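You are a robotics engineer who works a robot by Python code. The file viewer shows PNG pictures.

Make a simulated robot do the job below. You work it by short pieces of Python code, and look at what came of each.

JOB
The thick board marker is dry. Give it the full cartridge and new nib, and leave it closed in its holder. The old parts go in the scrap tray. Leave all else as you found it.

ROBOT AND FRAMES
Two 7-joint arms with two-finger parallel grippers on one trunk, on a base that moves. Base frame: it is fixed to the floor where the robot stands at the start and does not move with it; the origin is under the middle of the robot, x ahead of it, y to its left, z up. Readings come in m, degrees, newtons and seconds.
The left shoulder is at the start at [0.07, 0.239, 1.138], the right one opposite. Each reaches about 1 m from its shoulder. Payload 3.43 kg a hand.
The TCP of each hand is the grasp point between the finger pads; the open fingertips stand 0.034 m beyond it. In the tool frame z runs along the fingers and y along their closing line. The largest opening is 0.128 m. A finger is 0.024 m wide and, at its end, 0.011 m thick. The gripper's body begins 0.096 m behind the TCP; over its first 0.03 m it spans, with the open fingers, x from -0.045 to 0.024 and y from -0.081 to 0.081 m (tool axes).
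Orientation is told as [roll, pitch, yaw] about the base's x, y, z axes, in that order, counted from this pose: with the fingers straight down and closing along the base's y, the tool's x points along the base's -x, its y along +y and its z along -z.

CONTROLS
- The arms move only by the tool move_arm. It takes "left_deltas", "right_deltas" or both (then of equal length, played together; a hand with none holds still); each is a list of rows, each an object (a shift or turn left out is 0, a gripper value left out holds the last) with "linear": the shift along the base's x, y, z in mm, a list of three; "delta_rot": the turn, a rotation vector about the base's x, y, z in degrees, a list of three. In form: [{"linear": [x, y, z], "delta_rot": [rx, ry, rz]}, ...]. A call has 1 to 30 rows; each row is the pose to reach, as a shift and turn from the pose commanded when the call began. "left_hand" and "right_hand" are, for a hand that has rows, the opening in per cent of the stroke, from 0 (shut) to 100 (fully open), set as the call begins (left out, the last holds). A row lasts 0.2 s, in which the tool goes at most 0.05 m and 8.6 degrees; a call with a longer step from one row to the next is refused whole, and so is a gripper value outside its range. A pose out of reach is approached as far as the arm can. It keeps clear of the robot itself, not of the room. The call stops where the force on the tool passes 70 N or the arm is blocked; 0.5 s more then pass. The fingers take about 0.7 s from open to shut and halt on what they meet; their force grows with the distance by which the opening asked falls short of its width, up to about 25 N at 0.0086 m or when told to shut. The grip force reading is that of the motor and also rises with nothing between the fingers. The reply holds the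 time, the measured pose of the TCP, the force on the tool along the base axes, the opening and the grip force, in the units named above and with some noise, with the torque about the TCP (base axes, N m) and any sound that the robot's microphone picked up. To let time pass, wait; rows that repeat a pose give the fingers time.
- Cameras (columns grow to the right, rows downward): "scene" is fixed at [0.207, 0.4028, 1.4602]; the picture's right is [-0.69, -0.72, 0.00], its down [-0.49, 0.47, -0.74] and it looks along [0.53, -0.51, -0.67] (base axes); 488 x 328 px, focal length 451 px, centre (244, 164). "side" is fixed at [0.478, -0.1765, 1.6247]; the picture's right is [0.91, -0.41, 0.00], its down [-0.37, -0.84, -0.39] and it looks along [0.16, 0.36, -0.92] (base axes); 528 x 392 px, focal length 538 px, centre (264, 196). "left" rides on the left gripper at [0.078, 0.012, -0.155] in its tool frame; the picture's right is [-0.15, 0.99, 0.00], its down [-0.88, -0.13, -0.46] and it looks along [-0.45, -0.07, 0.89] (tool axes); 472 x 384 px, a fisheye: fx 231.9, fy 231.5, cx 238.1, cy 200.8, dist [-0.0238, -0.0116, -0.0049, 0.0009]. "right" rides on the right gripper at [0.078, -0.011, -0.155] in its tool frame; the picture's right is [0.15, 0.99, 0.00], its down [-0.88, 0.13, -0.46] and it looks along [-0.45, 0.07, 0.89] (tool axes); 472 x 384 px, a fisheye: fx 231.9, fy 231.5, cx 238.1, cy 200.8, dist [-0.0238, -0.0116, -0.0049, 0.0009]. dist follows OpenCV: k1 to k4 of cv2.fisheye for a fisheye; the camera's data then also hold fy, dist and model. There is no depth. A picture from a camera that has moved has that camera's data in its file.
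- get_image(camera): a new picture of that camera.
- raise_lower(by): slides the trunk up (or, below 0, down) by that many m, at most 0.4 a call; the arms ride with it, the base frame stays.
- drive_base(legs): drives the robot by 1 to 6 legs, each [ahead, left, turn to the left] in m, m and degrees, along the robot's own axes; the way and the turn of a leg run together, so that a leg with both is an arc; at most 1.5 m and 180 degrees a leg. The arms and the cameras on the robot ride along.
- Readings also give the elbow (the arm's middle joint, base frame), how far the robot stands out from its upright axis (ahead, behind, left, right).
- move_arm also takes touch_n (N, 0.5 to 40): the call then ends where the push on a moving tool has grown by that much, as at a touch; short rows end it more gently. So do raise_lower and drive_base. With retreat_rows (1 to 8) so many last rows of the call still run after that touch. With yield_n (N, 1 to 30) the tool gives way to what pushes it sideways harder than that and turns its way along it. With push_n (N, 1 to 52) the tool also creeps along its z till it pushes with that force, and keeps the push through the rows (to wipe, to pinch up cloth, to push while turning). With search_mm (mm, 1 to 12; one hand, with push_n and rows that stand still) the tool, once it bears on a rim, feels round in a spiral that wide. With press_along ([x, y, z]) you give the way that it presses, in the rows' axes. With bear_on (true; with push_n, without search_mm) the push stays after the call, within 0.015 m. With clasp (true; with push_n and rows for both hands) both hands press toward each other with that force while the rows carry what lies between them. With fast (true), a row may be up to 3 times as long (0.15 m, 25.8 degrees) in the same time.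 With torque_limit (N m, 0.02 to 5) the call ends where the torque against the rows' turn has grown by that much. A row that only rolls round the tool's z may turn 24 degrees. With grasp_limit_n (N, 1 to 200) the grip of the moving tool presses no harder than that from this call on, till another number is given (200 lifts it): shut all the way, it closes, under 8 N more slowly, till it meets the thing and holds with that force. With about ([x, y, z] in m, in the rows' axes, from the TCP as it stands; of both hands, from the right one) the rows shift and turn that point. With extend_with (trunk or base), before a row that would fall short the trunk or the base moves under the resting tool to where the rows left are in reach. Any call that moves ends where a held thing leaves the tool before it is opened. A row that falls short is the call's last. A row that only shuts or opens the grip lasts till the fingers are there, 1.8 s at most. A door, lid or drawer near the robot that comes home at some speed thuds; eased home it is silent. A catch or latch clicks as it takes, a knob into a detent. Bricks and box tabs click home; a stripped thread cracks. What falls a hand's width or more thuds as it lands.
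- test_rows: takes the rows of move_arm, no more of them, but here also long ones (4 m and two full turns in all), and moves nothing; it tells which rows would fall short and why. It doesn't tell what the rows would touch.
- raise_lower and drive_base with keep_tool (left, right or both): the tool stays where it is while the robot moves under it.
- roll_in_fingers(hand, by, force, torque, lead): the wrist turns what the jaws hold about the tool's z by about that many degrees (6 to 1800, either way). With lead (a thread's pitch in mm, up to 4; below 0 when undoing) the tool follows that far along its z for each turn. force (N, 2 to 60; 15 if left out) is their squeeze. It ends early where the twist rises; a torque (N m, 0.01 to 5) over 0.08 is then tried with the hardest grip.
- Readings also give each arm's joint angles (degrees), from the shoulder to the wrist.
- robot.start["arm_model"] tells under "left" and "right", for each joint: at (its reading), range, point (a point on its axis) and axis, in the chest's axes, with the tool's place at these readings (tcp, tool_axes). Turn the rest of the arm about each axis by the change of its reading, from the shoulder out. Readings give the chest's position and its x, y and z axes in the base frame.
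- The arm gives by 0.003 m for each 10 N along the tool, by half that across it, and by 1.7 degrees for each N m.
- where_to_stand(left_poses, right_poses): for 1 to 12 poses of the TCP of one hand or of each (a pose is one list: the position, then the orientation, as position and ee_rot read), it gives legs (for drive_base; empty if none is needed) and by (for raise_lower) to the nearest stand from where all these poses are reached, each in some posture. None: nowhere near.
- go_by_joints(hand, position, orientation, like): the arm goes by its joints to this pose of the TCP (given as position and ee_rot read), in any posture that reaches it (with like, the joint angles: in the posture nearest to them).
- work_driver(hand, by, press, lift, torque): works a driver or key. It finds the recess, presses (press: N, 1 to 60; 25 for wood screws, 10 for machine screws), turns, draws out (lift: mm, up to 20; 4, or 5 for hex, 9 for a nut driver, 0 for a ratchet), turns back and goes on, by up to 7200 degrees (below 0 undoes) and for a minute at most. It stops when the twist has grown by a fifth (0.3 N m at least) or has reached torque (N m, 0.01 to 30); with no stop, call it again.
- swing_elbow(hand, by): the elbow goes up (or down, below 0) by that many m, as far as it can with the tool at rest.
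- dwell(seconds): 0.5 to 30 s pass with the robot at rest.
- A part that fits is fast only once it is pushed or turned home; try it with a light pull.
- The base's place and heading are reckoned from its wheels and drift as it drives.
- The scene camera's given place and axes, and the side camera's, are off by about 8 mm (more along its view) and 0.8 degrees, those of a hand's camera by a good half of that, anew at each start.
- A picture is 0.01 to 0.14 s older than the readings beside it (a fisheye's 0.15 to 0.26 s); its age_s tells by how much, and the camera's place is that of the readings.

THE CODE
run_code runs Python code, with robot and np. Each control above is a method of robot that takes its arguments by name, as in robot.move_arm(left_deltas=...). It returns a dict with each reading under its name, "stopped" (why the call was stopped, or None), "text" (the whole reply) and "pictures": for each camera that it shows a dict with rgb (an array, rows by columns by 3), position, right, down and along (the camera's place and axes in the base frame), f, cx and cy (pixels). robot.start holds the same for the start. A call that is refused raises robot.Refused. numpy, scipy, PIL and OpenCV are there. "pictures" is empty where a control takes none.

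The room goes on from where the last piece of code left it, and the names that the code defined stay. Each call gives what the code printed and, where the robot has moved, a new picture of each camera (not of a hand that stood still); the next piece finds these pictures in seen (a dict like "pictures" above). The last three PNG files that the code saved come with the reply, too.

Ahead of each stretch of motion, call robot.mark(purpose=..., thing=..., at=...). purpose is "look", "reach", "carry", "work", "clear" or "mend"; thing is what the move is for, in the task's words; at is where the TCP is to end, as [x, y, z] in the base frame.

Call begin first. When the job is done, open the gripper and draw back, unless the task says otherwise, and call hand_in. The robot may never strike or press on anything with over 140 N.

Request:
begin()

```text
The code runs in /workdir/runs/start0.
time_s: 0.0
left_position: [0.6085, 0.2894, 1.0175]
left_ee_rot: [0.0, 0.1, 0.0]
left_contact_force: [0.0, 0.7, 0.2]
left_moment: [0.0, 0.0, 0.01]
left_finger_gap: 0.1281
left_gripper_force: 0.1
left_joint angles: [83.0, 44.0, -60.2, 99.4, 88.7, -115.3, 53.7]
left_elbow: [0.3944, 0.5186, 1.1165]
right_position: [0.4801, -0.2014, 1.0612]
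right_ee_rot: [0.0, 0.0, 0.0]
right_contact_force: [-0.2, 0.1, 0.0]
right_moment: [-0.04, 0.0, -0.05]
right_finger_gap: 0.1277
right_gripper_force: 0.0
right_joint angles: [89.0, 40.8, -60.0, 121.4, -74.6, 115.1, -96.2]
right_elbow: [0.4133, -0.4988, 1.1494]
trunk travel left (down, up): [-0.618, 0.322]
robot x, y, heading: [-0.0004, 0.0007, -0.1]
stands out: [0.666, 0.299, 0.603, 0.58]
chest position: [0.0051, 0.0002, 1.1371]
chest axes: [[1.0, 0.0, -0.0042], [0.0, 1.0, -0.0002], [0.0042, 0.0002, 1.0]]
at 0 s; pictures: scene, right, left, side
```

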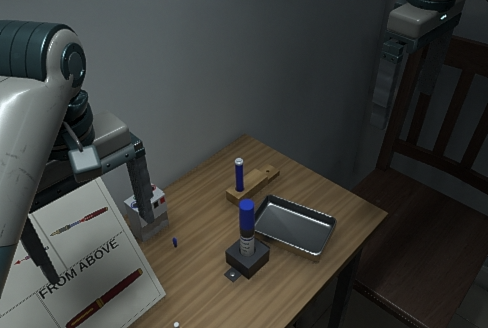

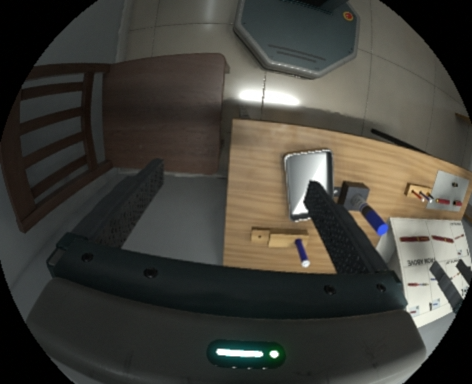

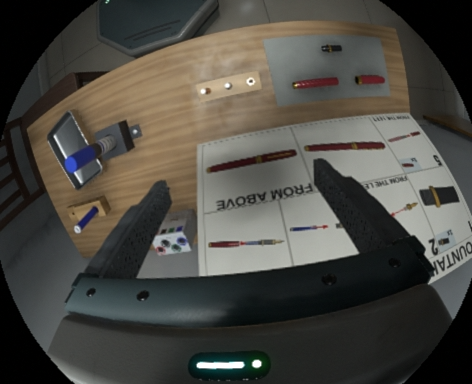

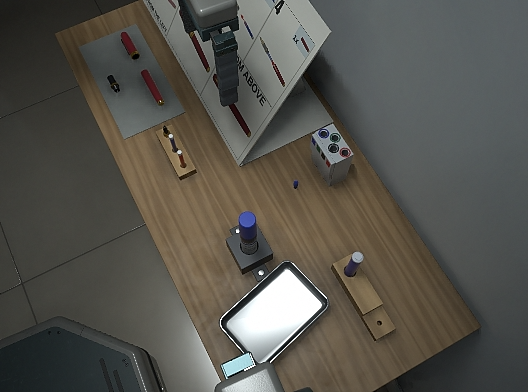

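```python
from PIL import Image
import cv2
P=robot.start['pictures']
for k,p in P.items():
    print(k,{a:b for a,b in p.items() if a!='rgb'})
def crop(p,box,s,name):
    im=Image.fromarray(np.asarray(p['rgb']).astype(np.uint8)).crop(box)
    im=im.resize((im.width*s,im.height*s),Image.BICUBIC); im.save(name)
crop(P['scene'],(110,140,360,300),5,'a.png')
crop(P['side'],(200,110,420,370),5,'b.png')
crop(P['side'],(60,0,340,200),5,'c.png')
print(robot.start['arm_model'])
```

```text
scene {'position': array([0.207 , 0.4028, 1.4602]), 'right': array([-0.69  , -0.7238,  0.    ]), 'down': array([-0.4879,  0.4651, -0.7386]), 'along': array([ 0.5347, -0.5096, -0.6741]), 'f': 450.6, 'cx': 244.0, 'cy': 164.0, 'age_s': 0.035}
right {'position': array([ 0.4052, -0.2144,  1.2163]), 'right': array([-1.463e-01,  9.893e-01,  2.000e-04]), 'down': array([0.881 , 0.1302, 0.4549]), 'along': array([ 0.4499,  0.0668, -0.8906]), 'f': 231.9, 'cx': 238.1, 'cy': 200.8, 'fy': 231.5, 'dist': array([-0.0238, -0.0116, -0.0049,  0.0009]), 'model': 'fisheye', 'age_s': 0.188}
left {'position': array([0.5311, 0.3034, 1.1725]), 'right': array([ 0.1461,  0.9893, -0.0015]), 'down': array([ 0.8811, -0.1294,  0.4549]), 'along': array([ 0.4499, -0.0678, -0.8905]), 'f': 231.9, 'cx': 238.1, 'cy': 200.8, 'fy': 231.5, 'dist': array([-0.0238, -0.0116, -0.0049,  0.0009]), 'model': 'fisheye', 'age_s': 0.231}
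side {'position': array([ 0.478 , -0.1765,  1.6247]), 'right': array([ 0.9135, -0.4069,  0.    ]), 'down': array([-0.374 , -0.8396, -0.3939]), 'along': array([ 0.1603,  0.3598, -0.9192]), 'f': 538.5, 'cx': 264.0, 'cy': 196.0, 'age_s': 0.041}
{'left': {'at': [82.97, 44.02, -60.18, 99.37, 88.66, -115.27, 53.68], 'range': [[-66.0, 170.0], [-23.0, 147.0], [-147.0, 147.0], [2.0, 144.0], [-164.0, 164.0], [-115.0, 115.0], [-172.0, 172.0]], 'point': [[0.0652, 0.163, 0.0007], [0.0652, 0.2392, 0.0007], [0.157, 0.3285, -0.0102], [0.3926, 0.5165, -0.0219], [0.4764, 0.4571, 0.024], [0.5983, 0.2903, 0.1226], [0.5987, 0.2903, 0.0676]], 'axis': [[0.0, -1.0, -0.0002], [0.1182, -0.0002, 0.993], [-0.714, -0.695, 0.0848], [0.2406, -0.3573, -0.9025], [-0.5325, 0.7288, -0.4305], [-0.8057, -0.5923, -0.0062], [-0.0074, -0.0004, 1.0]], 'slides': [False, False, False, False, False, False, False], 'tcp': [0.6, 0.2904, -0.1134], 'tool_axes': [[-1.0, 0.0, -0.0074], [0.0, 1.0, 0.0004], [0.0074, 0.0004, -1.0]]}, 'right': {'at': [89.02, 40.81, -60.04, 121.37, -74.57, 115.13, -96.19], 'range': [[-66.0, 170.0], [-23.0, 147.0], [-147.0, 147.0], [2.0, 144.0], [-164.0, 164.0], [-115.0, 115.0], [-172.0, 172.0]], 'point': [[0.0652, -0.1635, 0.0006], [0.0652, -0.2397, 0.0006], [0.1625, -0.3237, -0.0007], [0.4081, -0.4983, 0.0124], [0.4492, -0.4084, 0.0663], [0.4709, -0.2024, 0.1637], [0.4713, -0.2024, 0.1087]], 'axis': [[0.0, -1.0, -0.0002], [-0.0129, 0.0002, -0.9999], [0.7568, -0.6535, -0.0099], [-0.3152, -0.3782, 0.8704], [0.0949, 0.9, 0.4254], [-0.9941, 0.1082, -0.0073], [0.0073, 0.0, -1.0]], 'slides': [False, False, False, False, False, False, False], 'tcp': [0.4726, -0.2024, -0.0723], 'tool_axes': [[-1.0, 0.0003, -0.0073], [0.0003, 1.0, 0.0], [0.0073, 0.0, -1.0]]}}
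at 0 s; pictures: a.png, b.png, c.png
```

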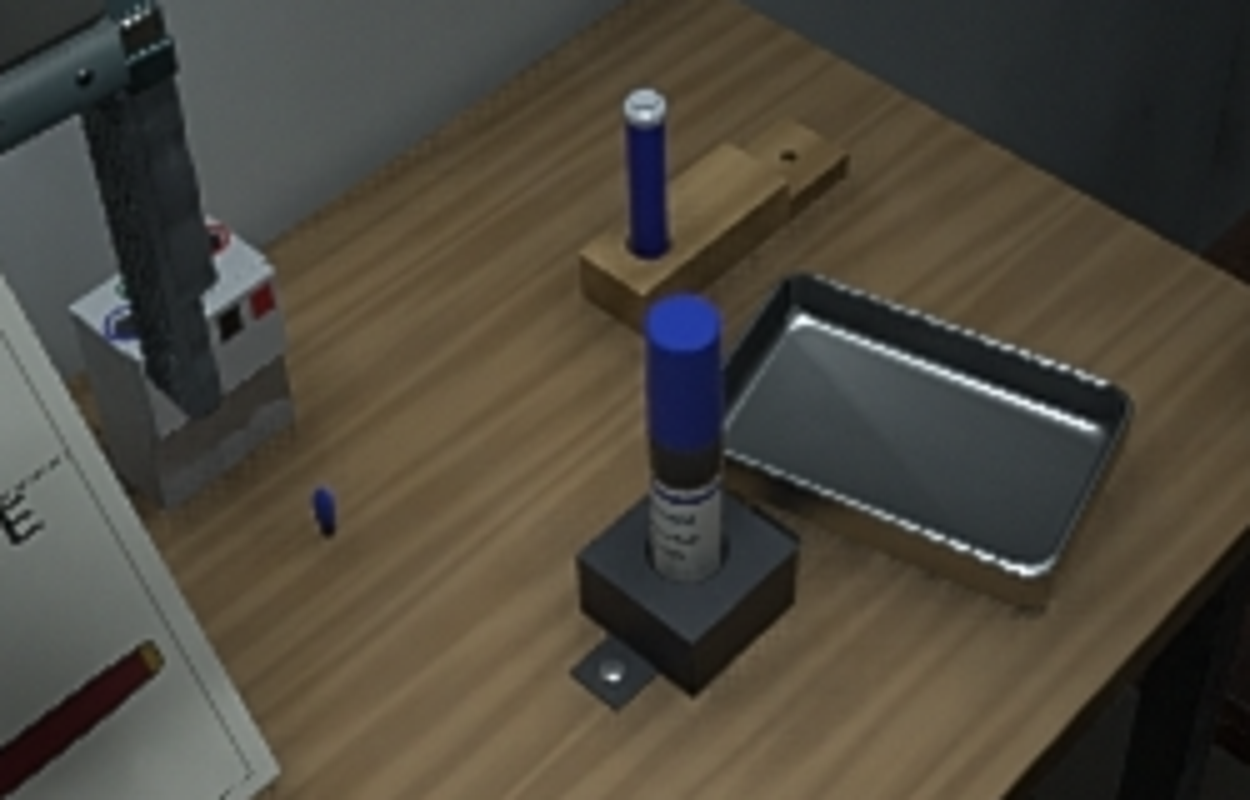

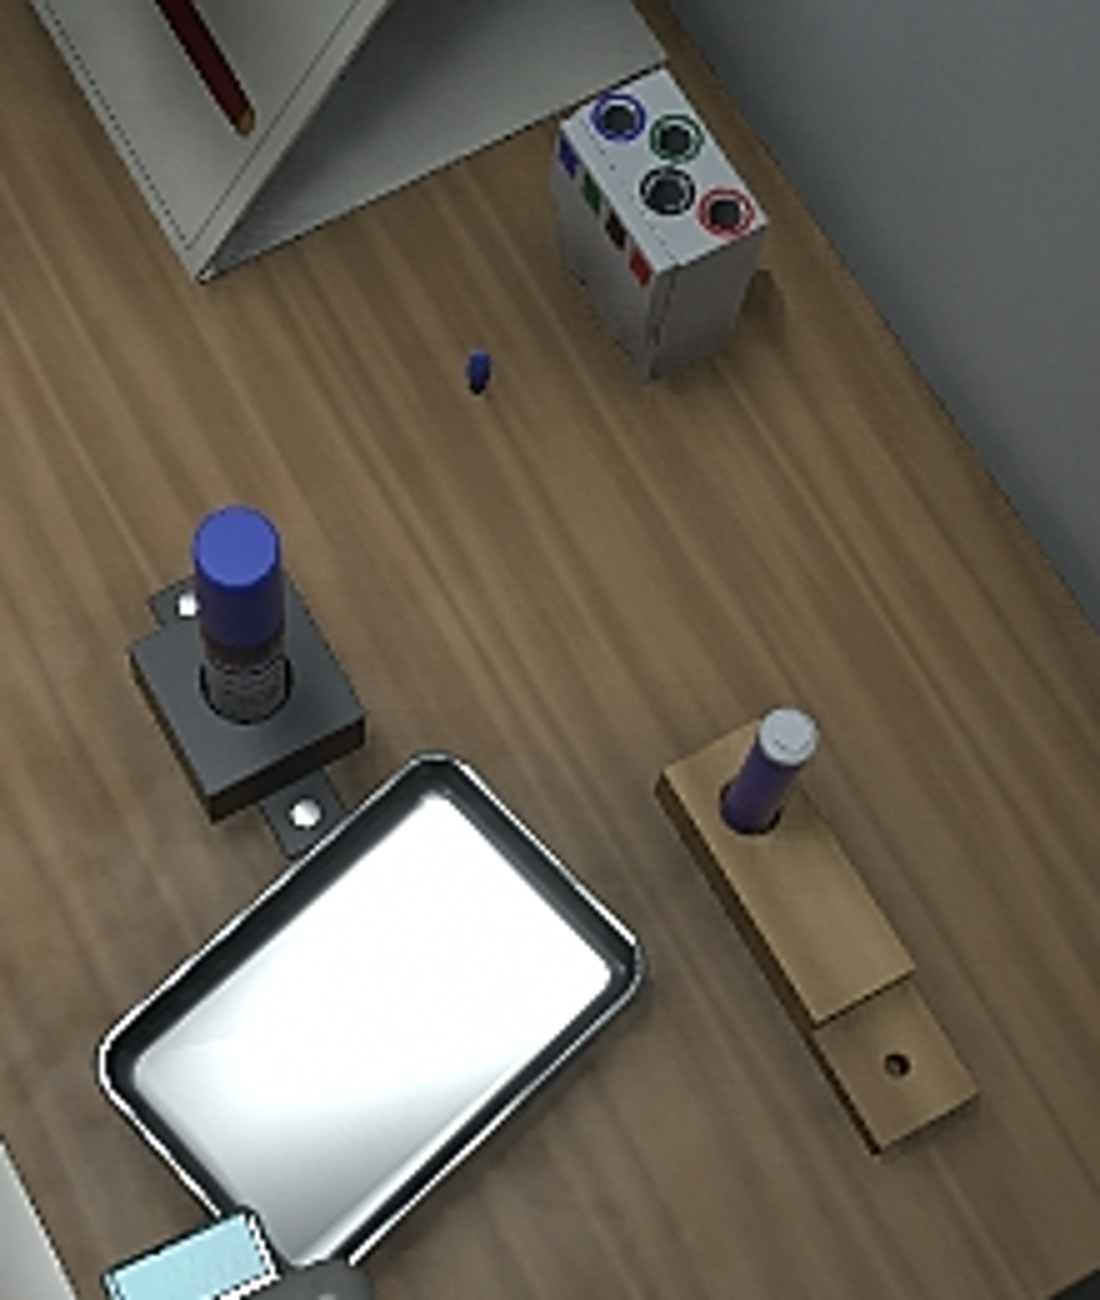

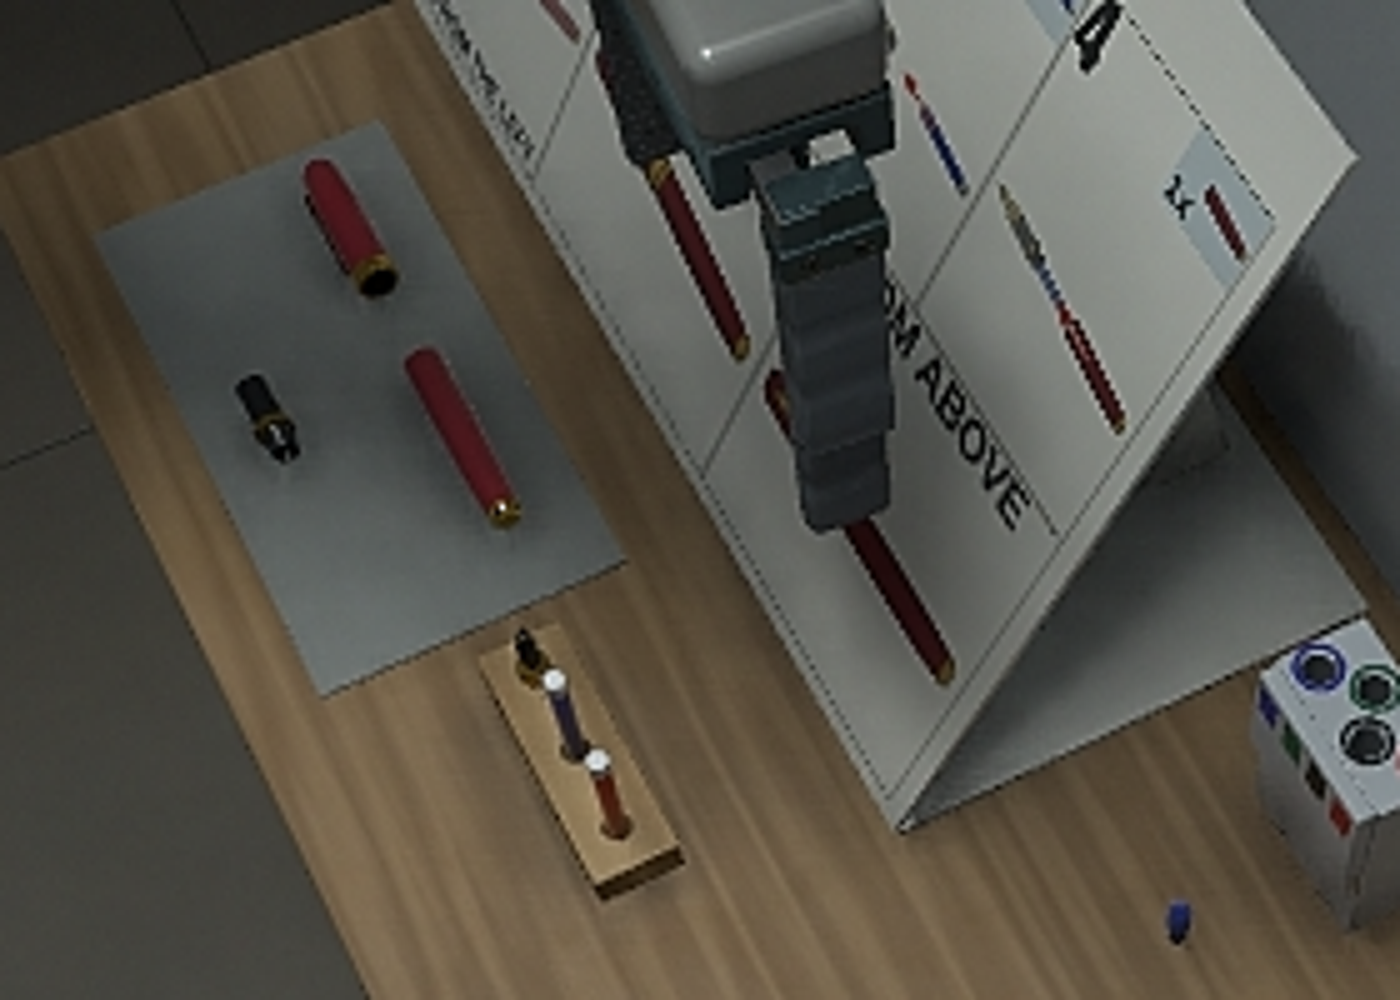

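```python
def ray(p,u,v):
    if p.get('model')=='fisheye':
        K=np.array([[p['f'],0,p['cx']],[0,p['fy'],p['cy']],[0,0,1.]])
        xy=cv2.fisheye.undistortPoints(np.array([[[u,v]]],float),K,np.array(p['dist'],float))[0,0]
    else:
        xy=np.array([(u-p['cx'])/p['f'],(v-p['cy'])/p['f']])
    d=xy[0]*np.array(p['right'])+xy[1]*np.array(p['down'])+np.array(p['along'])
    return np.array(p['position']),d/np.linalg.norm(d)
def proj(p,X):
    d=np.array(X)-np.array(p['position'])
    c=np.array([d@p['right'],d@p['down'],d@p['along']])
    if p.get('model')=='fisheye':
        r=np.hypot(c[0],c[1]);th=np.arctan2(r,c[2]);k=p['dist']
        td=th*(1+k[0]*th**2+k[1]*th**4+k[2]*th**6+k[3]*th**8)
        return np.array([p['cx']+p['f']*td*c[0]/r,p['cy']+p['fy']*td*c[1]/r])
    return np.array([p['cx']+p['f']*c[0]/c[2],p['cy']+p['f']*c[1]/c[2]])
def tri(*obs):
    A=np.zeros((3,3));b=np.zeros(3);rs=[ray(*o) for o in obs]
    for o,d in rs:
        M=np.eye(3)-np.outer(d,d);A+=M;b+=M@o
    X=np.linalg.solve(A,b)
    return X.round(4),[round(float(np.linalg.norm(np.cross(X-o,d))),4) for o,d in rs]
def onz(p,u,v,z):
    o,d=ray(p,u,v);return (o+d*(z-o[2])/d[2]).round(4)
def avg(cam,n=8):
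    ims=[robot.get_image(camera=cam)['pictures'][cam] for i in range(n)]
    p=dict(ims[-1]);p['rgb']=np.mean([np.asarray(i['rgb'],float) for i in ims],0);return p
def crop(p,box,s,name,g=1.0):
    a=np.clip(255*(np.asarray(p['rgb'],float)/255)**g,0,255)
    im=Image.fromarray(a.astype(np.uint8)).crop(box)
    im=im.resize((im.width*s,im.height*s),Image.BICUBIC)
    if name: im.save(name)
    return im
def hcat(ims,name):
    W=sum(i.width for i in ims);H=max(i.height for i in ims);o=Image.new('RGB',(W,H));x=0
    for i in ims:o.paste(i,(x,0));x+=i.width
    o.save(name)
A0={c:avg(c) for c in ['scene','side','left','right']}
hcat([crop(A0['scene'],(215,190,280,290),10,None,.7),crop(A0['scene'],(160,225,190,260),16,None,.7),crop(A0['side'],(280,170,310,200),16,None,.7)],'a.png')
crop(A0['right'],(230,130,420,290),7,'b.png',.8)
crop(A0['left'],(30,90,220,270),6,'c.png',.7)
```

```text
at 0 s; pictures: a.png, b.png, c.png
```

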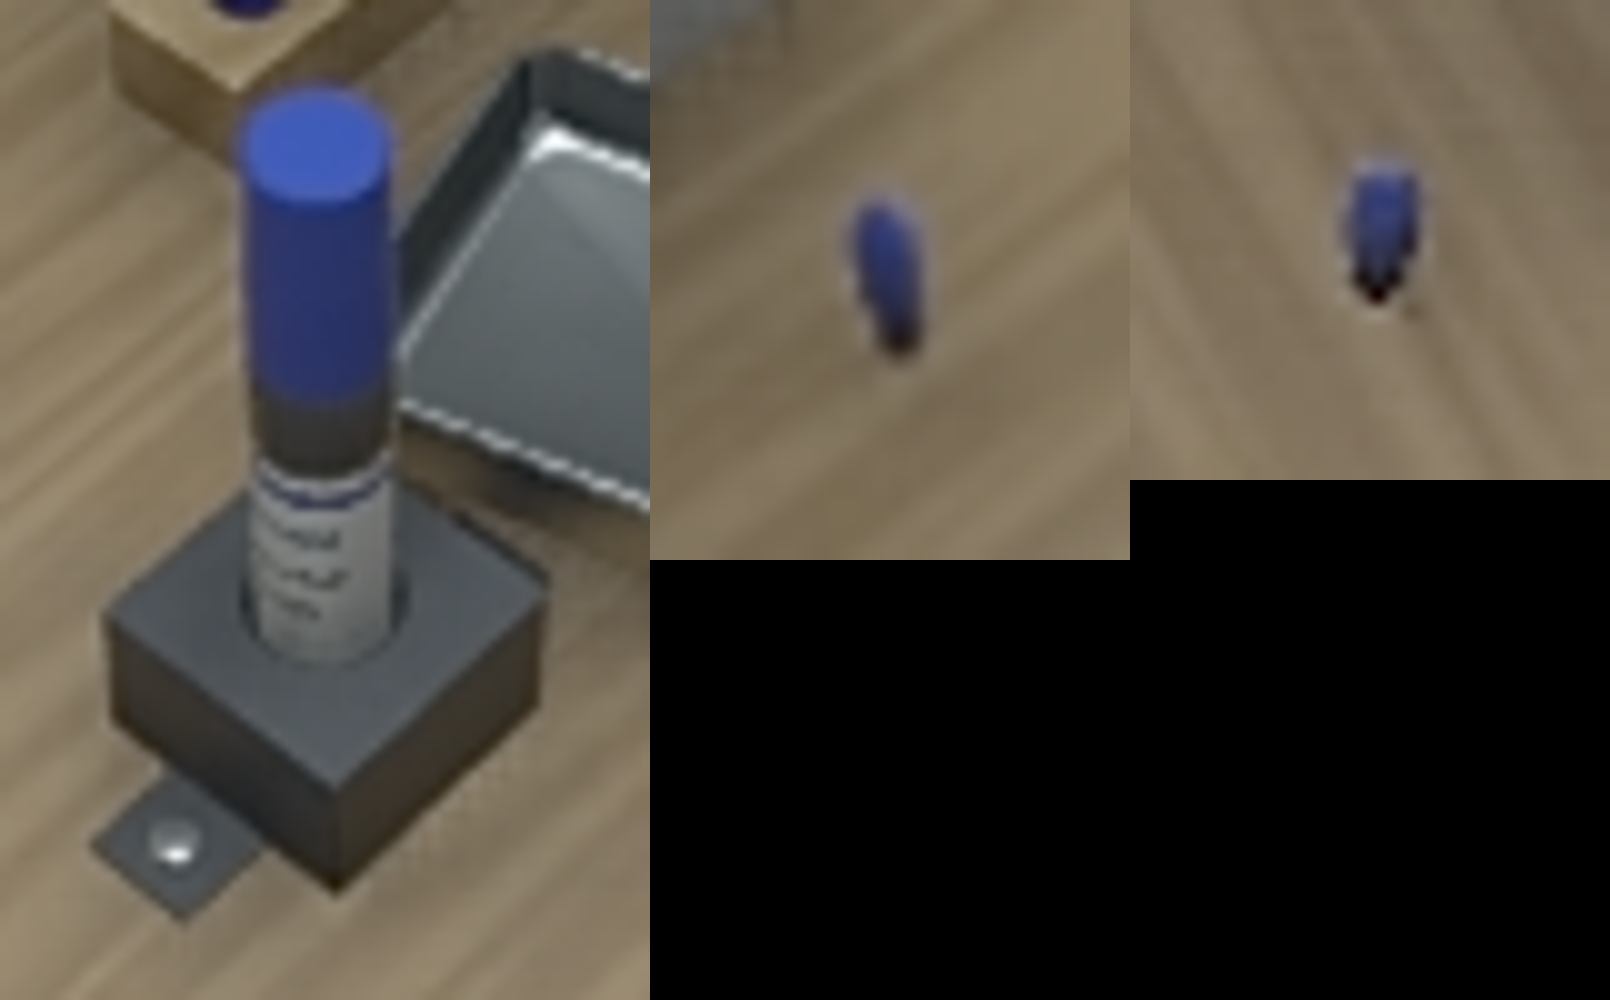

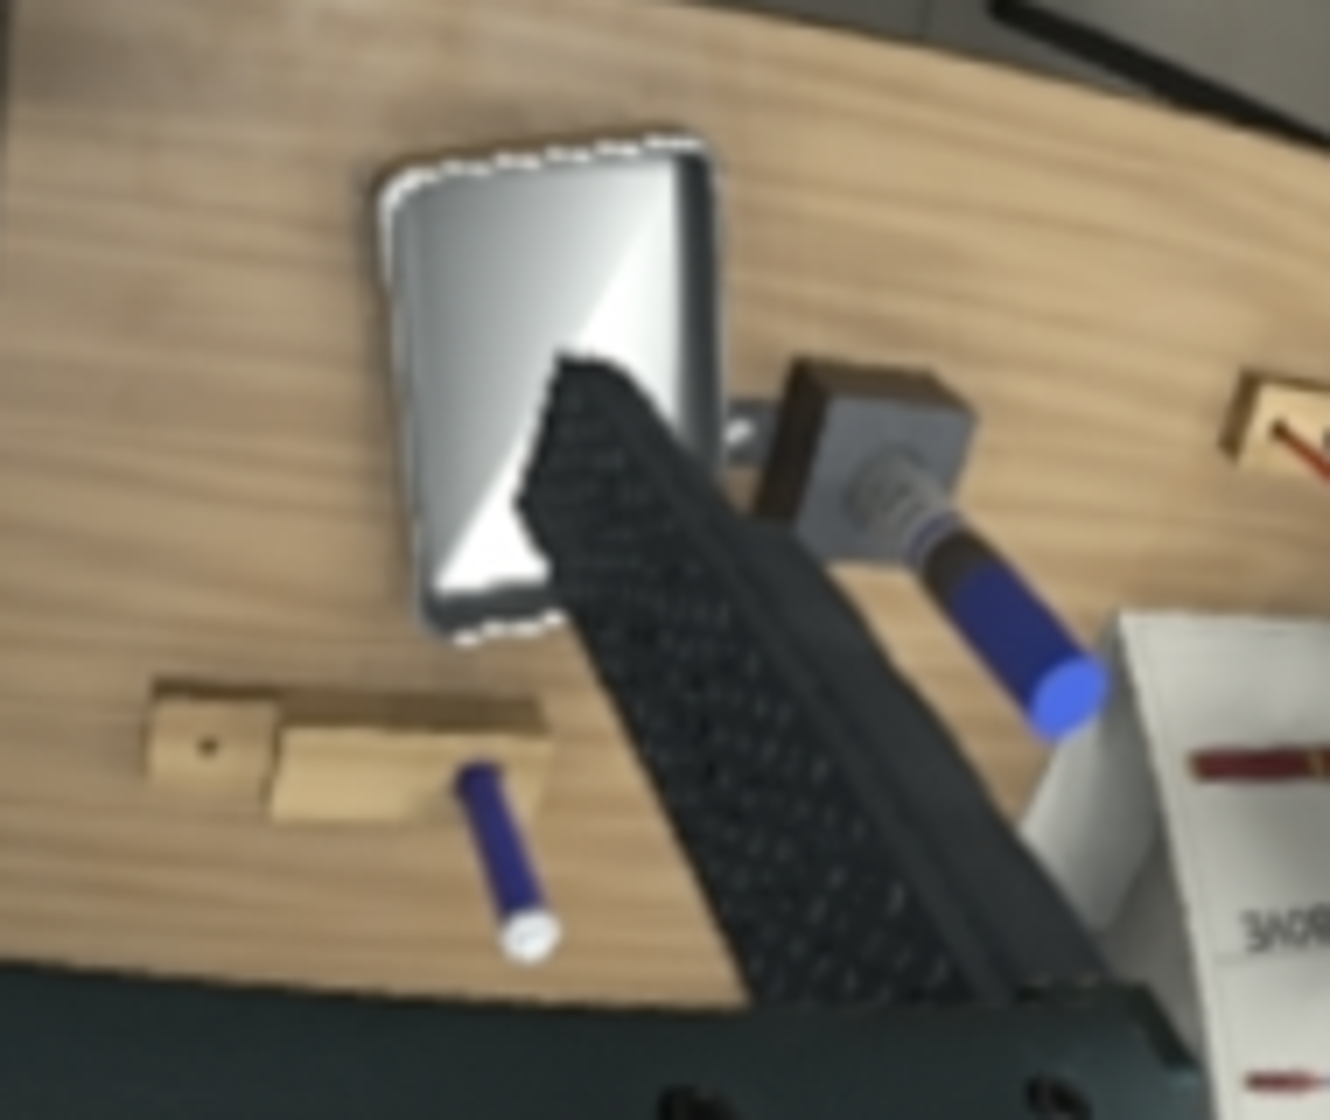

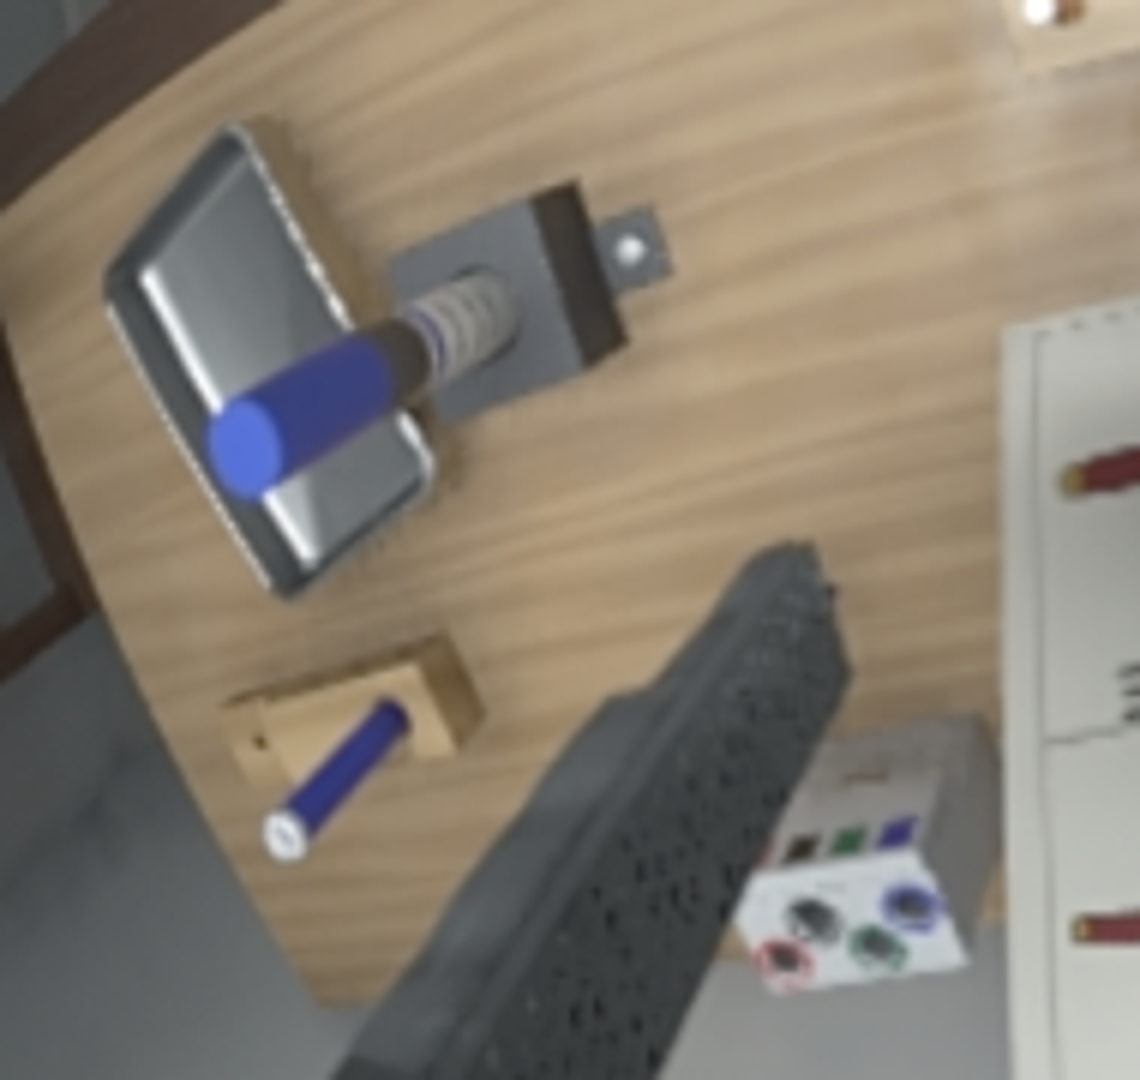

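```python
obs={
'captop':dict(scene=(246.6,204.6),side=(247.4,219.2),right=(382.4,229.6),left=(70.8,164.3)),
'carttop':dict(scene=(239,160.8),side=(358,257),right=(305.7,263.7),left=(77.5,229.3)),
'nibhole':dict(scene=(267.8,171.2),side=(379.4,322.8),right=(259.7,236.6),left=(73.3,213.7)),
'screwL':dict(scene=(232.6,274.3),side=(237.4,231),left=(135,131.3)),
'screwR':dict(side=(261,273),right=(335.4,191.5)),
'h-+':dict(scene=(248.6,269),side=(226.2,240),right=(230+975/7,130+412/7),left=(30+528/6,90+198/6)),
'h--':dict(scene=(270,249),side=(241.6,269),right=(230+830/7,130+397/7),left=(30+388/6,90+258/6)),
'h++':dict(scene=(225.3,251.5),left=(30+585/6,90+367/6)),
'h-+b':dict(scene=(248.6,279.5),right=(230+925/7,130+370/7),left=(30+578/6,90+180/6)),
'nibtop':dict(scene=(160+(878-650)/16,225+203/16),side=(280+(1385-1130)/16,170+172/16)),
'nibbot':dict(scene=(160+(900-650)/16,225+340/16),side=(280+(1377-1130)/16,170+283/16)),
'tablecorner':dict(scene=(388,213),right=(232,119)),
'tablecorner2':dict(scene=(245,134),side=(481,329)),
'rack-+':dict(scene=(215+23.5,190+9),side=(200+662/5,110+772/5),right=(230+552/7,130+737/7),left=(30+413/6,90+660/6)),
'easel':dict(scene=(110+278/5,140+772/5),side=(200+203/5,110+281/5),left=(30+1003/6,90+328/6),right=(230+1118/7,130+613/7)),
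}
for k,o in obs.items(): print(k,tri(*[(A0[c],*uv) for c,uv in o.items()]))
from scipy.optimize import least_squares
from scipy.spatial.transform import Rotation as Rot
def adj(p,x):
    q=dict(p);R=Rot.from_rotvec(x[3:6]).as_matrix()
    q['position']=np.array(p['position'])+x[:3]
    for a in['right','down','along']:q[a]=R@np.array(p[a])
    return q
cams=['scene','side','left','right'];names=list(obs)
def res(x):
    r=[]
    for i,c in enumerate(cams):
        s=1 if i<2 else .55
        r+=list(x[6*i:6*i+3]/(.006*s))+list(x[6*i+3:6*i+6]/(np.radians(.55)*s))
    C={c:adj(A0[c],x[6*i:6*i+6]) for i,c in enumerate(cams)}
    for j,n in enumerate(names):
        for c,uv in obs[n].items(): r+=list((proj(C[c],x[24+3*j:27+3*j])-uv)/.5)
    return np.array(r)
x0=np.r_[np.zeros(24),np.concatenate([tri(*[(A0[c],*uv) for c,uv in obs[n].items()])[0] for n in names])]
s=least_squares(res,x0,loss='soft_l1',x_scale=.001);x=s.x
print(s.cost)
for i,c in enumerate(cams):print(c,(x[6*i:6*i+3]*1000).round(1),np.degrees(x[6*i+3:6*i+6]).round(2))
for j,n in enumerate(names):print(n,x[24+3*j:27+3*j].round(4))
C0={c:adj(A0[c],x[6*i:6*i+6]) for i,c in enumerate(cams)}
```

```text
captop (array([0.5637, 0.0678, 0.9303]), [0.0084, 0.0047, 0.005, 0.0026])
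carttop (array([ 0.6911, -0.032 ,  0.8802]), [0.0103, 0.005, 0.0048, 0.0045])
nibhole (array([ 0.6963, -0.12  ,  0.7926]), [0.0117, 0.0054, 0.0049, 0.0047])
screwL (array([0.5567, 0.1089, 0.7836]), [0.0086, 0.0045, 0.0049])
screwR (array([0.5688, 0.0306, 0.7796]), [0.0037, 0.0037])
h-+ (array([0.5339, 0.0929, 0.8105]), [0.0096, 0.004, 0.0056, 0.0031])
h-- (array([0.5374, 0.0379, 0.8119]), [0.0103, 0.0051, 0.0061, 0.0034])
h++ (array([0.595 , 0.0817, 0.7819]), [0.0017, 0.0017])
h-+b (array([0.5346, 0.0904, 0.7745]), [0.0084, 0.0063, 0.0034])
nibtop (array([0.6738, 0.1419, 0.8099]), [0.0068, 0.0068])
nibbot (array([0.6744, 0.1413, 0.7831]), [0.0064, 0.0064])
tablecorner (array([ 0.4506, -0.2198,  0.7787]), [0.0076, 0.0076])
tablecorner2 (array([ 0.8347, -0.1895,  0.7761]), [0.0075, 0.0075])
rack-+ (array([ 0.6709, -0.0111,  0.8038]), [0.0102, 0.0051, 0.0056, 0.0037])
easel (array([0.6084, 0.2171, 0.7837]), [0.0101, 0.0038, 0.0029, 0.0056])
6.994456987576604
scene [1.4 1.8 0.9] [ 0.24 -0.57  0.38]
side [ 1.5 -4.   0.7] [-0.01 -0.03  0.  ]
left [ 0.7 -1.  -0.5] [ 0.01 -0.01 -0.12]
right [-1.7  1.6  0. ] [-0.09  0.09  0.17]
captop [0.5661 0.0691 0.9299]
carttop [ 0.6945 -0.0308  0.8793]
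nibhole [ 0.7004 -0.1191  0.7911]
screwL [0.5613 0.1095 0.7829]
screwR [0.5681 0.0292 0.7794]
h-+ [0.5364 0.0939 0.8098]
h-- [0.54   0.039  0.8115]
h++ [0.5898 0.1001 0.8128]
h-+b [0.5369 0.0936 0.7764]
nibtop [0.6829 0.1439 0.8052]
nibbot [0.6836 0.1433 0.7781]
tablecorner [ 0.456  -0.217   0.7767]
tablecorner2 [ 0.8466 -0.1903  0.771 ]
rack-+ [ 0.6741 -0.0098  0.8028]
easel [0.611  0.2186 0.7821]
at 0 s; pictures: none, as the robot has not moved
```

```python
S,D=C0['scene'],C0['side']
print('easel top',tri((S,100,177),(D,331,31)))
print('box top',tri((S,110+276/5,140+272/5),(D,200+657/5,110+270/5)), 'box foot',onz(D,200+652/5,110+378/5,.777))
print('frack',[onz(D,60+u/5,v/5,.777) for u,v in[(603,900),(686,860)]], tri((D,60+598/5,762/5),(C0['left'],203,91.5),(S,176,324.5)))
print('tray rim',tri((S,110+800/5,140+275/5),(D,200+645/5,110+962/5)),[onz(D,200+u/5,110+v/5,.797) for u,v in[(440,755),(645,962),(98,1070)]])
print('table edge',onz(D,55,35,.777),onz(D,200,337,.777))
def zat(p,u,v,xy):
    o,d=ray(p,u,v);t=(np.array(xy)-o[:2])@d[:2]/(d[:2]@d[:2]);return (o+t*d).round(4)
M=np.array([.5655,.069]);dv=(M-S['position'][:2]);dv/=np.linalg.norm(dv)
for n,v,r in[('captop',20.5,.012),('capbot',40.5,.012),('nosebot',47.8,.011),('holder',66.3,.011)]:print(n,zat(S,247,190+v,M-dv*r))
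print('dia',np.linalg.norm(zat(S,215+24,205,M)-zat(S,215+39.2,205,M)),np.linalg.norm(zat(S,215+25.1,242,M)-zat(S,215+39.3,242,M)))
R0=np.diag([-1.,1,-1])
def Rof(rpy): return Rot.from_euler('xyz',rpy,degrees=True).as_matrix()@R0
def rpyof(R): return Rot.from_matrix(R@R0.T).as_euler('xyz',degrees=True)
def sideR(head,tilt):
    h,t=np.radians([head,tilt]);z=np.array([np.cos(h)*np.cos(t),np.sin(h)*np.cos(t),-np.sin(t)])
    x=np.array([np.cos(h)*np.sin(t),np.sin(h)*np.sin(t),np.cos(t)]);return np.c_[x,np.cross(z,x),z]
L0=np.array(robot.start['left_position']);RL=Rof(robot.start['left_ee_rot'])
for head in(-20,-35,-50,-65):
  for tilt in (10,25):
    R=sideR(head,tilt);rv=Rot.from_matrix(R@RL.T).as_rotvec(degrees=True)
    r=robot.test_rows(left_deltas=[dict(linear=list((np.array([.566,.069,.837])-L0)*1000),delta_rot=list(rv))])
    print(head,tilt,rpyof(R).round(1),rv.round(1),r['text'])
```

```text
easel top (array([0.7531, 0.2375, 0.9997]), [0.0315, 0.0315])
box top (array([0.7295, 0.1215, 0.8693]), [0.001, 0.001]) box foot [0.7406 0.1226 0.777 ]
frack [array([0.5079, 0.2379, 0.777 ]), array([0.5398, 0.2405, 0.777 ])] (array([0.5225, 0.2537, 0.8426]), [0.0011, 0.0004, 0.001])
tray rim (array([ 0.6403, -0.0622,  0.803 ]), [0.002, 0.002]) [array([0.6134, 0.0252, 0.797 ]), array([ 0.6433, -0.0604,  0.797 ]), array([ 0.4767, -0.0222,  0.797 ])]
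table edge [0.3926 0.6329 0.777 ] [ 0.4415 -0.0244  0.777 ]
captop [0.557  0.0775 0.9295]
capbot [0.5572 0.0777 0.8804]
nosebot [0.558  0.0771 0.8601]
holder [0.5582 0.0773 0.8085]
dia 0.024274472187876754 0.024625190354594168
-20 10 [  0.  80. 160.] [-105.1   18.5  125.5] every row is in reach
-20 25 [  0.  65. 160.] [-87.1  15.4 137.1] every row is in reach
-35 10 [  0.  80. 145.] [-96.5  30.4 115.2] every row is in reach
-35 25 [ -0.  65. 145.] [-79.7  25.1 125.3] every row is in reach
-50 10 [ -0.  80. 130.] [-87.5  40.8 104.4] every row is in reach
-50 25 [  0.  65. 130.] [-71.9  33.5 113.1] every row is in reach
-65 10 [  0.  80. 115.] [-78.1  49.7  93.2] every row is in reach
-65 25 [  0.  65. 115.] [-64.   40.8 100.7] every row is in reach
at 0 s; pictures: scene, side
```

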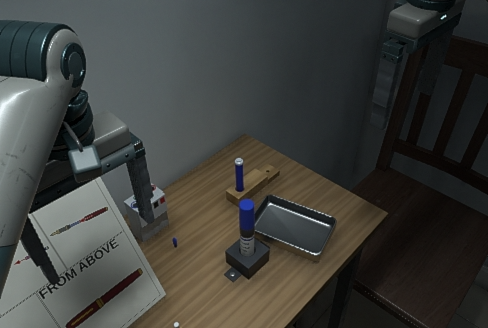

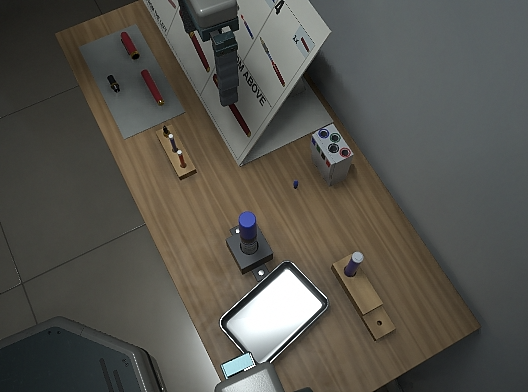

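```python
from scipy.interpolate import CubicSpline, PchipInterpolator
cur={h:dict(p=np.array(robot.start[h+'_position'],float),R=Rof(robot.start[h+'_ee_rot'])) for h in('left','right')}
last=robot.start
def downR(yaw): return Rof([0,0,yaw])
def ease(s): return s*s*(3-2*s)*.6+s*.4
def path(h,pts,R=None,n=None,step=.03,rs=(0,1),rnd=.03):
    p0,Ra=cur[h]['p'],cur[h]['R'];R=Ra if R is None else R
    W=[p0]+[np.array(q,float) for q in pts]
    Q=[W[0]]
    for i in range(1,len(W)-1):
        a,b=W[i-1]-W[i],W[i+1]-W[i];la,lb=np.linalg.norm(a),np.linalg.norm(b)
        A=W[i]+a/la*min(rnd,la/2);B=W[i]+b/lb*min(rnd,lb/2)
        Q+=[(1-t)**2*A+2*t*(1-t)*W[i]+t*t*B for t in np.linspace(0,1,9)]
    Q.append(W[-1]);Q=np.array(Q);d=np.r_[0,np.cumsum(np.linalg.norm(np.diff(Q,axis=0),axis=1)+1e-9)]
    rv=Rot.from_matrix(R@Ra.T).as_rotvec(degrees=True)
    if n is None:n=int(min(30,max(2,np.ceil(d[-1]/step*1.3),np.ceil(np.linalg.norm(rv)/(rs[1]-rs[0])/8*1.3))))
    rows=[]
    for i in range(1,n+1):
        s=ease(i/n);q=np.array([np.interp(s*d[-1],d,Q[:,k]) for k in range(3)])
        f=np.clip((s-rs[0])/(rs[1]-rs[0]),0,1)
        rows.append(dict(linear=[float(v) for v in(q-p0)*1000],delta_rot=[float(v) for v in rv*f]))
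    return rows
def show(r,hs=('left','right')):
    print('t',r.get('time_s'),'stopped:',r['stopped'])
    for h in hs:print(h,r[h+'_position'],r[h+'_ee_rot'],'F',r[h+'_contact_force'],'M',r[h+'_moment'],'gap',r[h+'_finger_gap'],'gf',r[h+'_gripper_force'])
    for l in r['text'].split('\n'):
        if not l.startswith(('left_','right_','time_s','trunk','robot x','stands','chest')):print('  >',l)
def go(left=None,right=None,**k):
    global last
    a={}
    if left:a['left_deltas']=left
    if right:a['right_deltas']=right
    r=robot.move_arm(**a,**k);last=r
    for h,rows in(('left',left),('right',right)):
        if rows:
            if r['stopped'] or 'push_n' in k or 'yield_n' in k:
                cur[h]=dict(p=np.array(r[h+'_position'],float),R=Rof(r[h+'_ee_rot']))
            else:
                cur[h]=dict(p=cur[h]['p']+np.array(rows[-1].get('linear',[0,0,0]))/1000,R=Rot.from_rotvec(rows[-1].get('delta_rot',[0,0,0]),degrees=True).as_matrix()@cur[h]['R'])
    show(r);return r
def pct(mm): return mm/128*100
RLs=sideR(-40,12)
Lg=np.array([.5655,.069,.834])-RLs[:,2]*.016
Lpre=Lg-RLs[:,2]*.065
lr=path('left',[[.50,.17,.94],Lpre],RLs,n=26,rs=(0,.95),rnd=.06)
Rpre=np.array([.5655,.069,.995])
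rr=path('right',[Rpre],downR(45),n=26)
print(Lg,Lpre);print(robot.test_rows(left_deltas=lr,right_deltas=rr)['text'])
```

```text
[0.55351113 0.07905986 0.83732659] [0.50480633 0.11992803 0.85084085]
every row is in reach
at 0 s; pictures: scene, side
```

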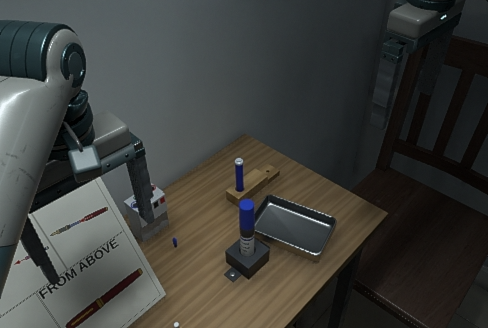

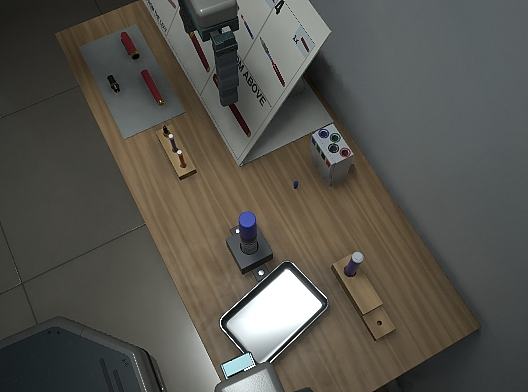

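```python
from scipy.spatial import cKDTree
def boxpts(a,b,d=.012): return np.stack(np.meshgrid(*[np.linspace(a[i],b[i],max(2,int((b[i]-a[i])/d)+1)) for i in range(3)]),-1).reshape(-1,3)
def handpts(g=.06):
    return np.vstack([boxpts([-.014,g/2,-.096],[.014,g/2+.018,.034]),boxpts([-.014,-g/2-.018,-.096],[.014,-g/2,.034]),boxpts([-.045,-.085,-.19],[.035,.085,-.096]),boxpts([.03,-.035,-.2],[.105,.035,-.14]),boxpts([-.05,-.05,-.29],[.05,.05,-.19])])
env=np.vstack([boxpts([.515,.245,.777],[.53,.33,.845]),boxpts([.73,.115,.777],[.775,.19,.87]),
  np.array([[.611+.19*t,y,.78+.27*t] for t in np.linspace(0,1,25) for y in np.linspace(.215,.65,30)])])
def pose(h,row): return cur[h]['p']+np.array(row['linear'])/1000,Rot.from_rotvec(row['delta_rot'],degrees=True).as_matrix()@cur[h]['R']
def clear(lr,rr):
    z=dict(linear=[0,0,0],delta_rot=[0,0,0]);n=len(lr or rr);H=handpts();T=cKDTree(env);o=[]
    for i in range(n):
        p,R=pose('left',lr[i] if lr else z);a=H@R.T+p
        p,R=pose('right',rr[i] if rr else z);b=H@R.T+p
        o.append([cKDTree(a).query(b)[0].min(),T.query(a)[0].min(),T.query(b)[0].min(),a[:,2].min(),b[:,2].min()])
    return np.array(o).round(3)
RLs=sideR(-35,12)
Lg=np.array([.5655,.069,.834])-RLs[:,2]*.016
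Lpre=Lg-RLs[:,2]*.06
lr=path('left',[[.49,.16,.93],Lpre],RLs,n=26,rs=(0,.92),rnd=.06)
rr=path('right',[Rpre],downR(55),n=26)
print(clear(lr,rr));print(robot.test_rows(left_deltas=lr,right_deltas=rr)['text'])
```

```text
[[0.319 0.109 0.386 0.98  1.026]
 [0.311 0.109 0.38  0.975 1.024]
 [0.302 0.11  0.374 0.969 1.023]
 [0.292 0.112 0.366 0.962 1.021]
 [0.281 0.113 0.358 0.955 1.018]
 [0.271 0.108 0.349 0.948 1.016]
 [0.261 0.1   0.34  0.94  1.013]
 [0.252 0.09  0.331 0.933 1.01 ]
 [0.242 0.081 0.321 0.925 1.007]
 [0.234 0.074 0.311 0.918 1.004]
 [0.218 0.071 0.301 0.912 1.001]
 [0.199 0.074 0.292 0.906 0.997]
 [0.181 0.083 0.283 0.901 0.994]
 [0.163 0.093 0.274 0.896 0.991]
 [0.146 0.099 0.264 0.89  0.988]
 [0.129 0.103 0.255 0.885 0.984]
 [0.113 0.093 0.242 0.879 0.981]
 [0.101 0.08  0.23  0.873 0.978]
 [0.093 0.065 0.218 0.867 0.975]
 [0.089 0.05  0.206 0.861 0.972]
 [0.089 0.044 0.195 0.854 0.97 ]
 [0.089 0.046 0.186 0.848 0.968]
 [0.092 0.048 0.178 0.842 0.966]
 [0.095 0.046 0.171 0.836 0.964]
 [0.098 0.044 0.165 0.83  0.962]
 [0.102 0.043 0.161 0.826 0.961]]
every row is in reach
at 0 s; pictures: scene, side
```

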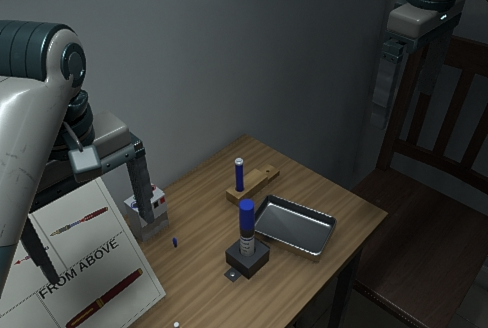

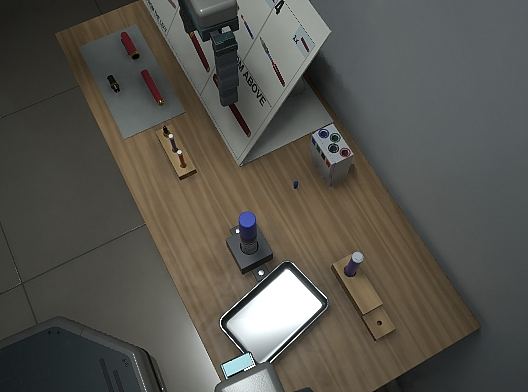

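```python
rr=path('right',[Rpre],downR(35),n=26)
robot.mark(purpose='reach',thing='board marker (barrel with left, cap with right)',at=list(Lpre))
r=go(lr,rr,left_hand=pct(52),right_hand=pct(52))
print(r['text'])
A1={c:avg(c) for c in cams}
crop(A1['left'],(0,0,472,384),3,'a.png',.8);crop(A1['right'],(0,0,472,384),3,'b.png',.8)
```

```text
t 6.7 stopped: None
left [0.5034, 0.1131, 0.8534] [-0.2, 77.7, 144.7] F [0.1, 0.9, 0.6] M [0.01, 0.01, -0.03] gap 0.0518 gf 0.1
right [0.5659, 0.0675, 0.9952] [0.2, -0.1, 34.7] F [0.0, -0.1, 0.4] M [-0.01, -0.04, -0.03] gap 0.0527 gf 0.1
  > left joints allow a turn about the tool's z of: [360.0, -30.0]
  > right joints allow a turn about the tool's z of: [340.0, -40.0]
time_s: 6.7
left_position: [0.5034, 0.1131, 0.8534]
left_ee_rot: [-0.2, 77.7, 144.7]
left_contact_force: [0.1, 0.9, 0.6]
left_moment: [0.01, 0.01, -0.03]
left_finger_gap: 0.0518
left_gripper_force: 0.1
left_joint angles: [-8.3, 11.6, -7.4, 139.9, 34.5, -53.9, 163.2]
left_elbow: [0.0384, 0.3189, 0.7176]
right_position: [0.5659, 0.0675, 0.9952]
right_ee_rot: [0.2, -0.1, 34.7]
right_contact_force: [0.0, -0.1, 0.4]
right_moment: [-0.01, -0.04, -0.03]
right_finger_gap: 0.0527
right_gripper_force: 0.1
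right_joint angles: [96.9, 7.5, -84.4, 90.9, -83.2, 96.1, -130.7]
right_elbow: [0.4943, -0.2639, 1.1925]
left joints allow a turn about the tool's z of: [360.0, -30.0]
right joints allow a turn about the tool's z of: [340.0, -40.0]
trunk travel left (down, up): [-0.618, 0.322]
robot x, y, heading: [-0.0004, 0.0007, -0.1]
stands out: [0.623, 0.299, 0.386, 0.325]
chest position: [0.0047, 0.0011, 1.1378]
chest axes: [[1.0, 0.0, -0.0031], [0.0, 1.0, -0.0007], [0.0031, 0.0007, 1.0]]
at 7 s; pictures: scene, right, left, side, a.png, b.png
```

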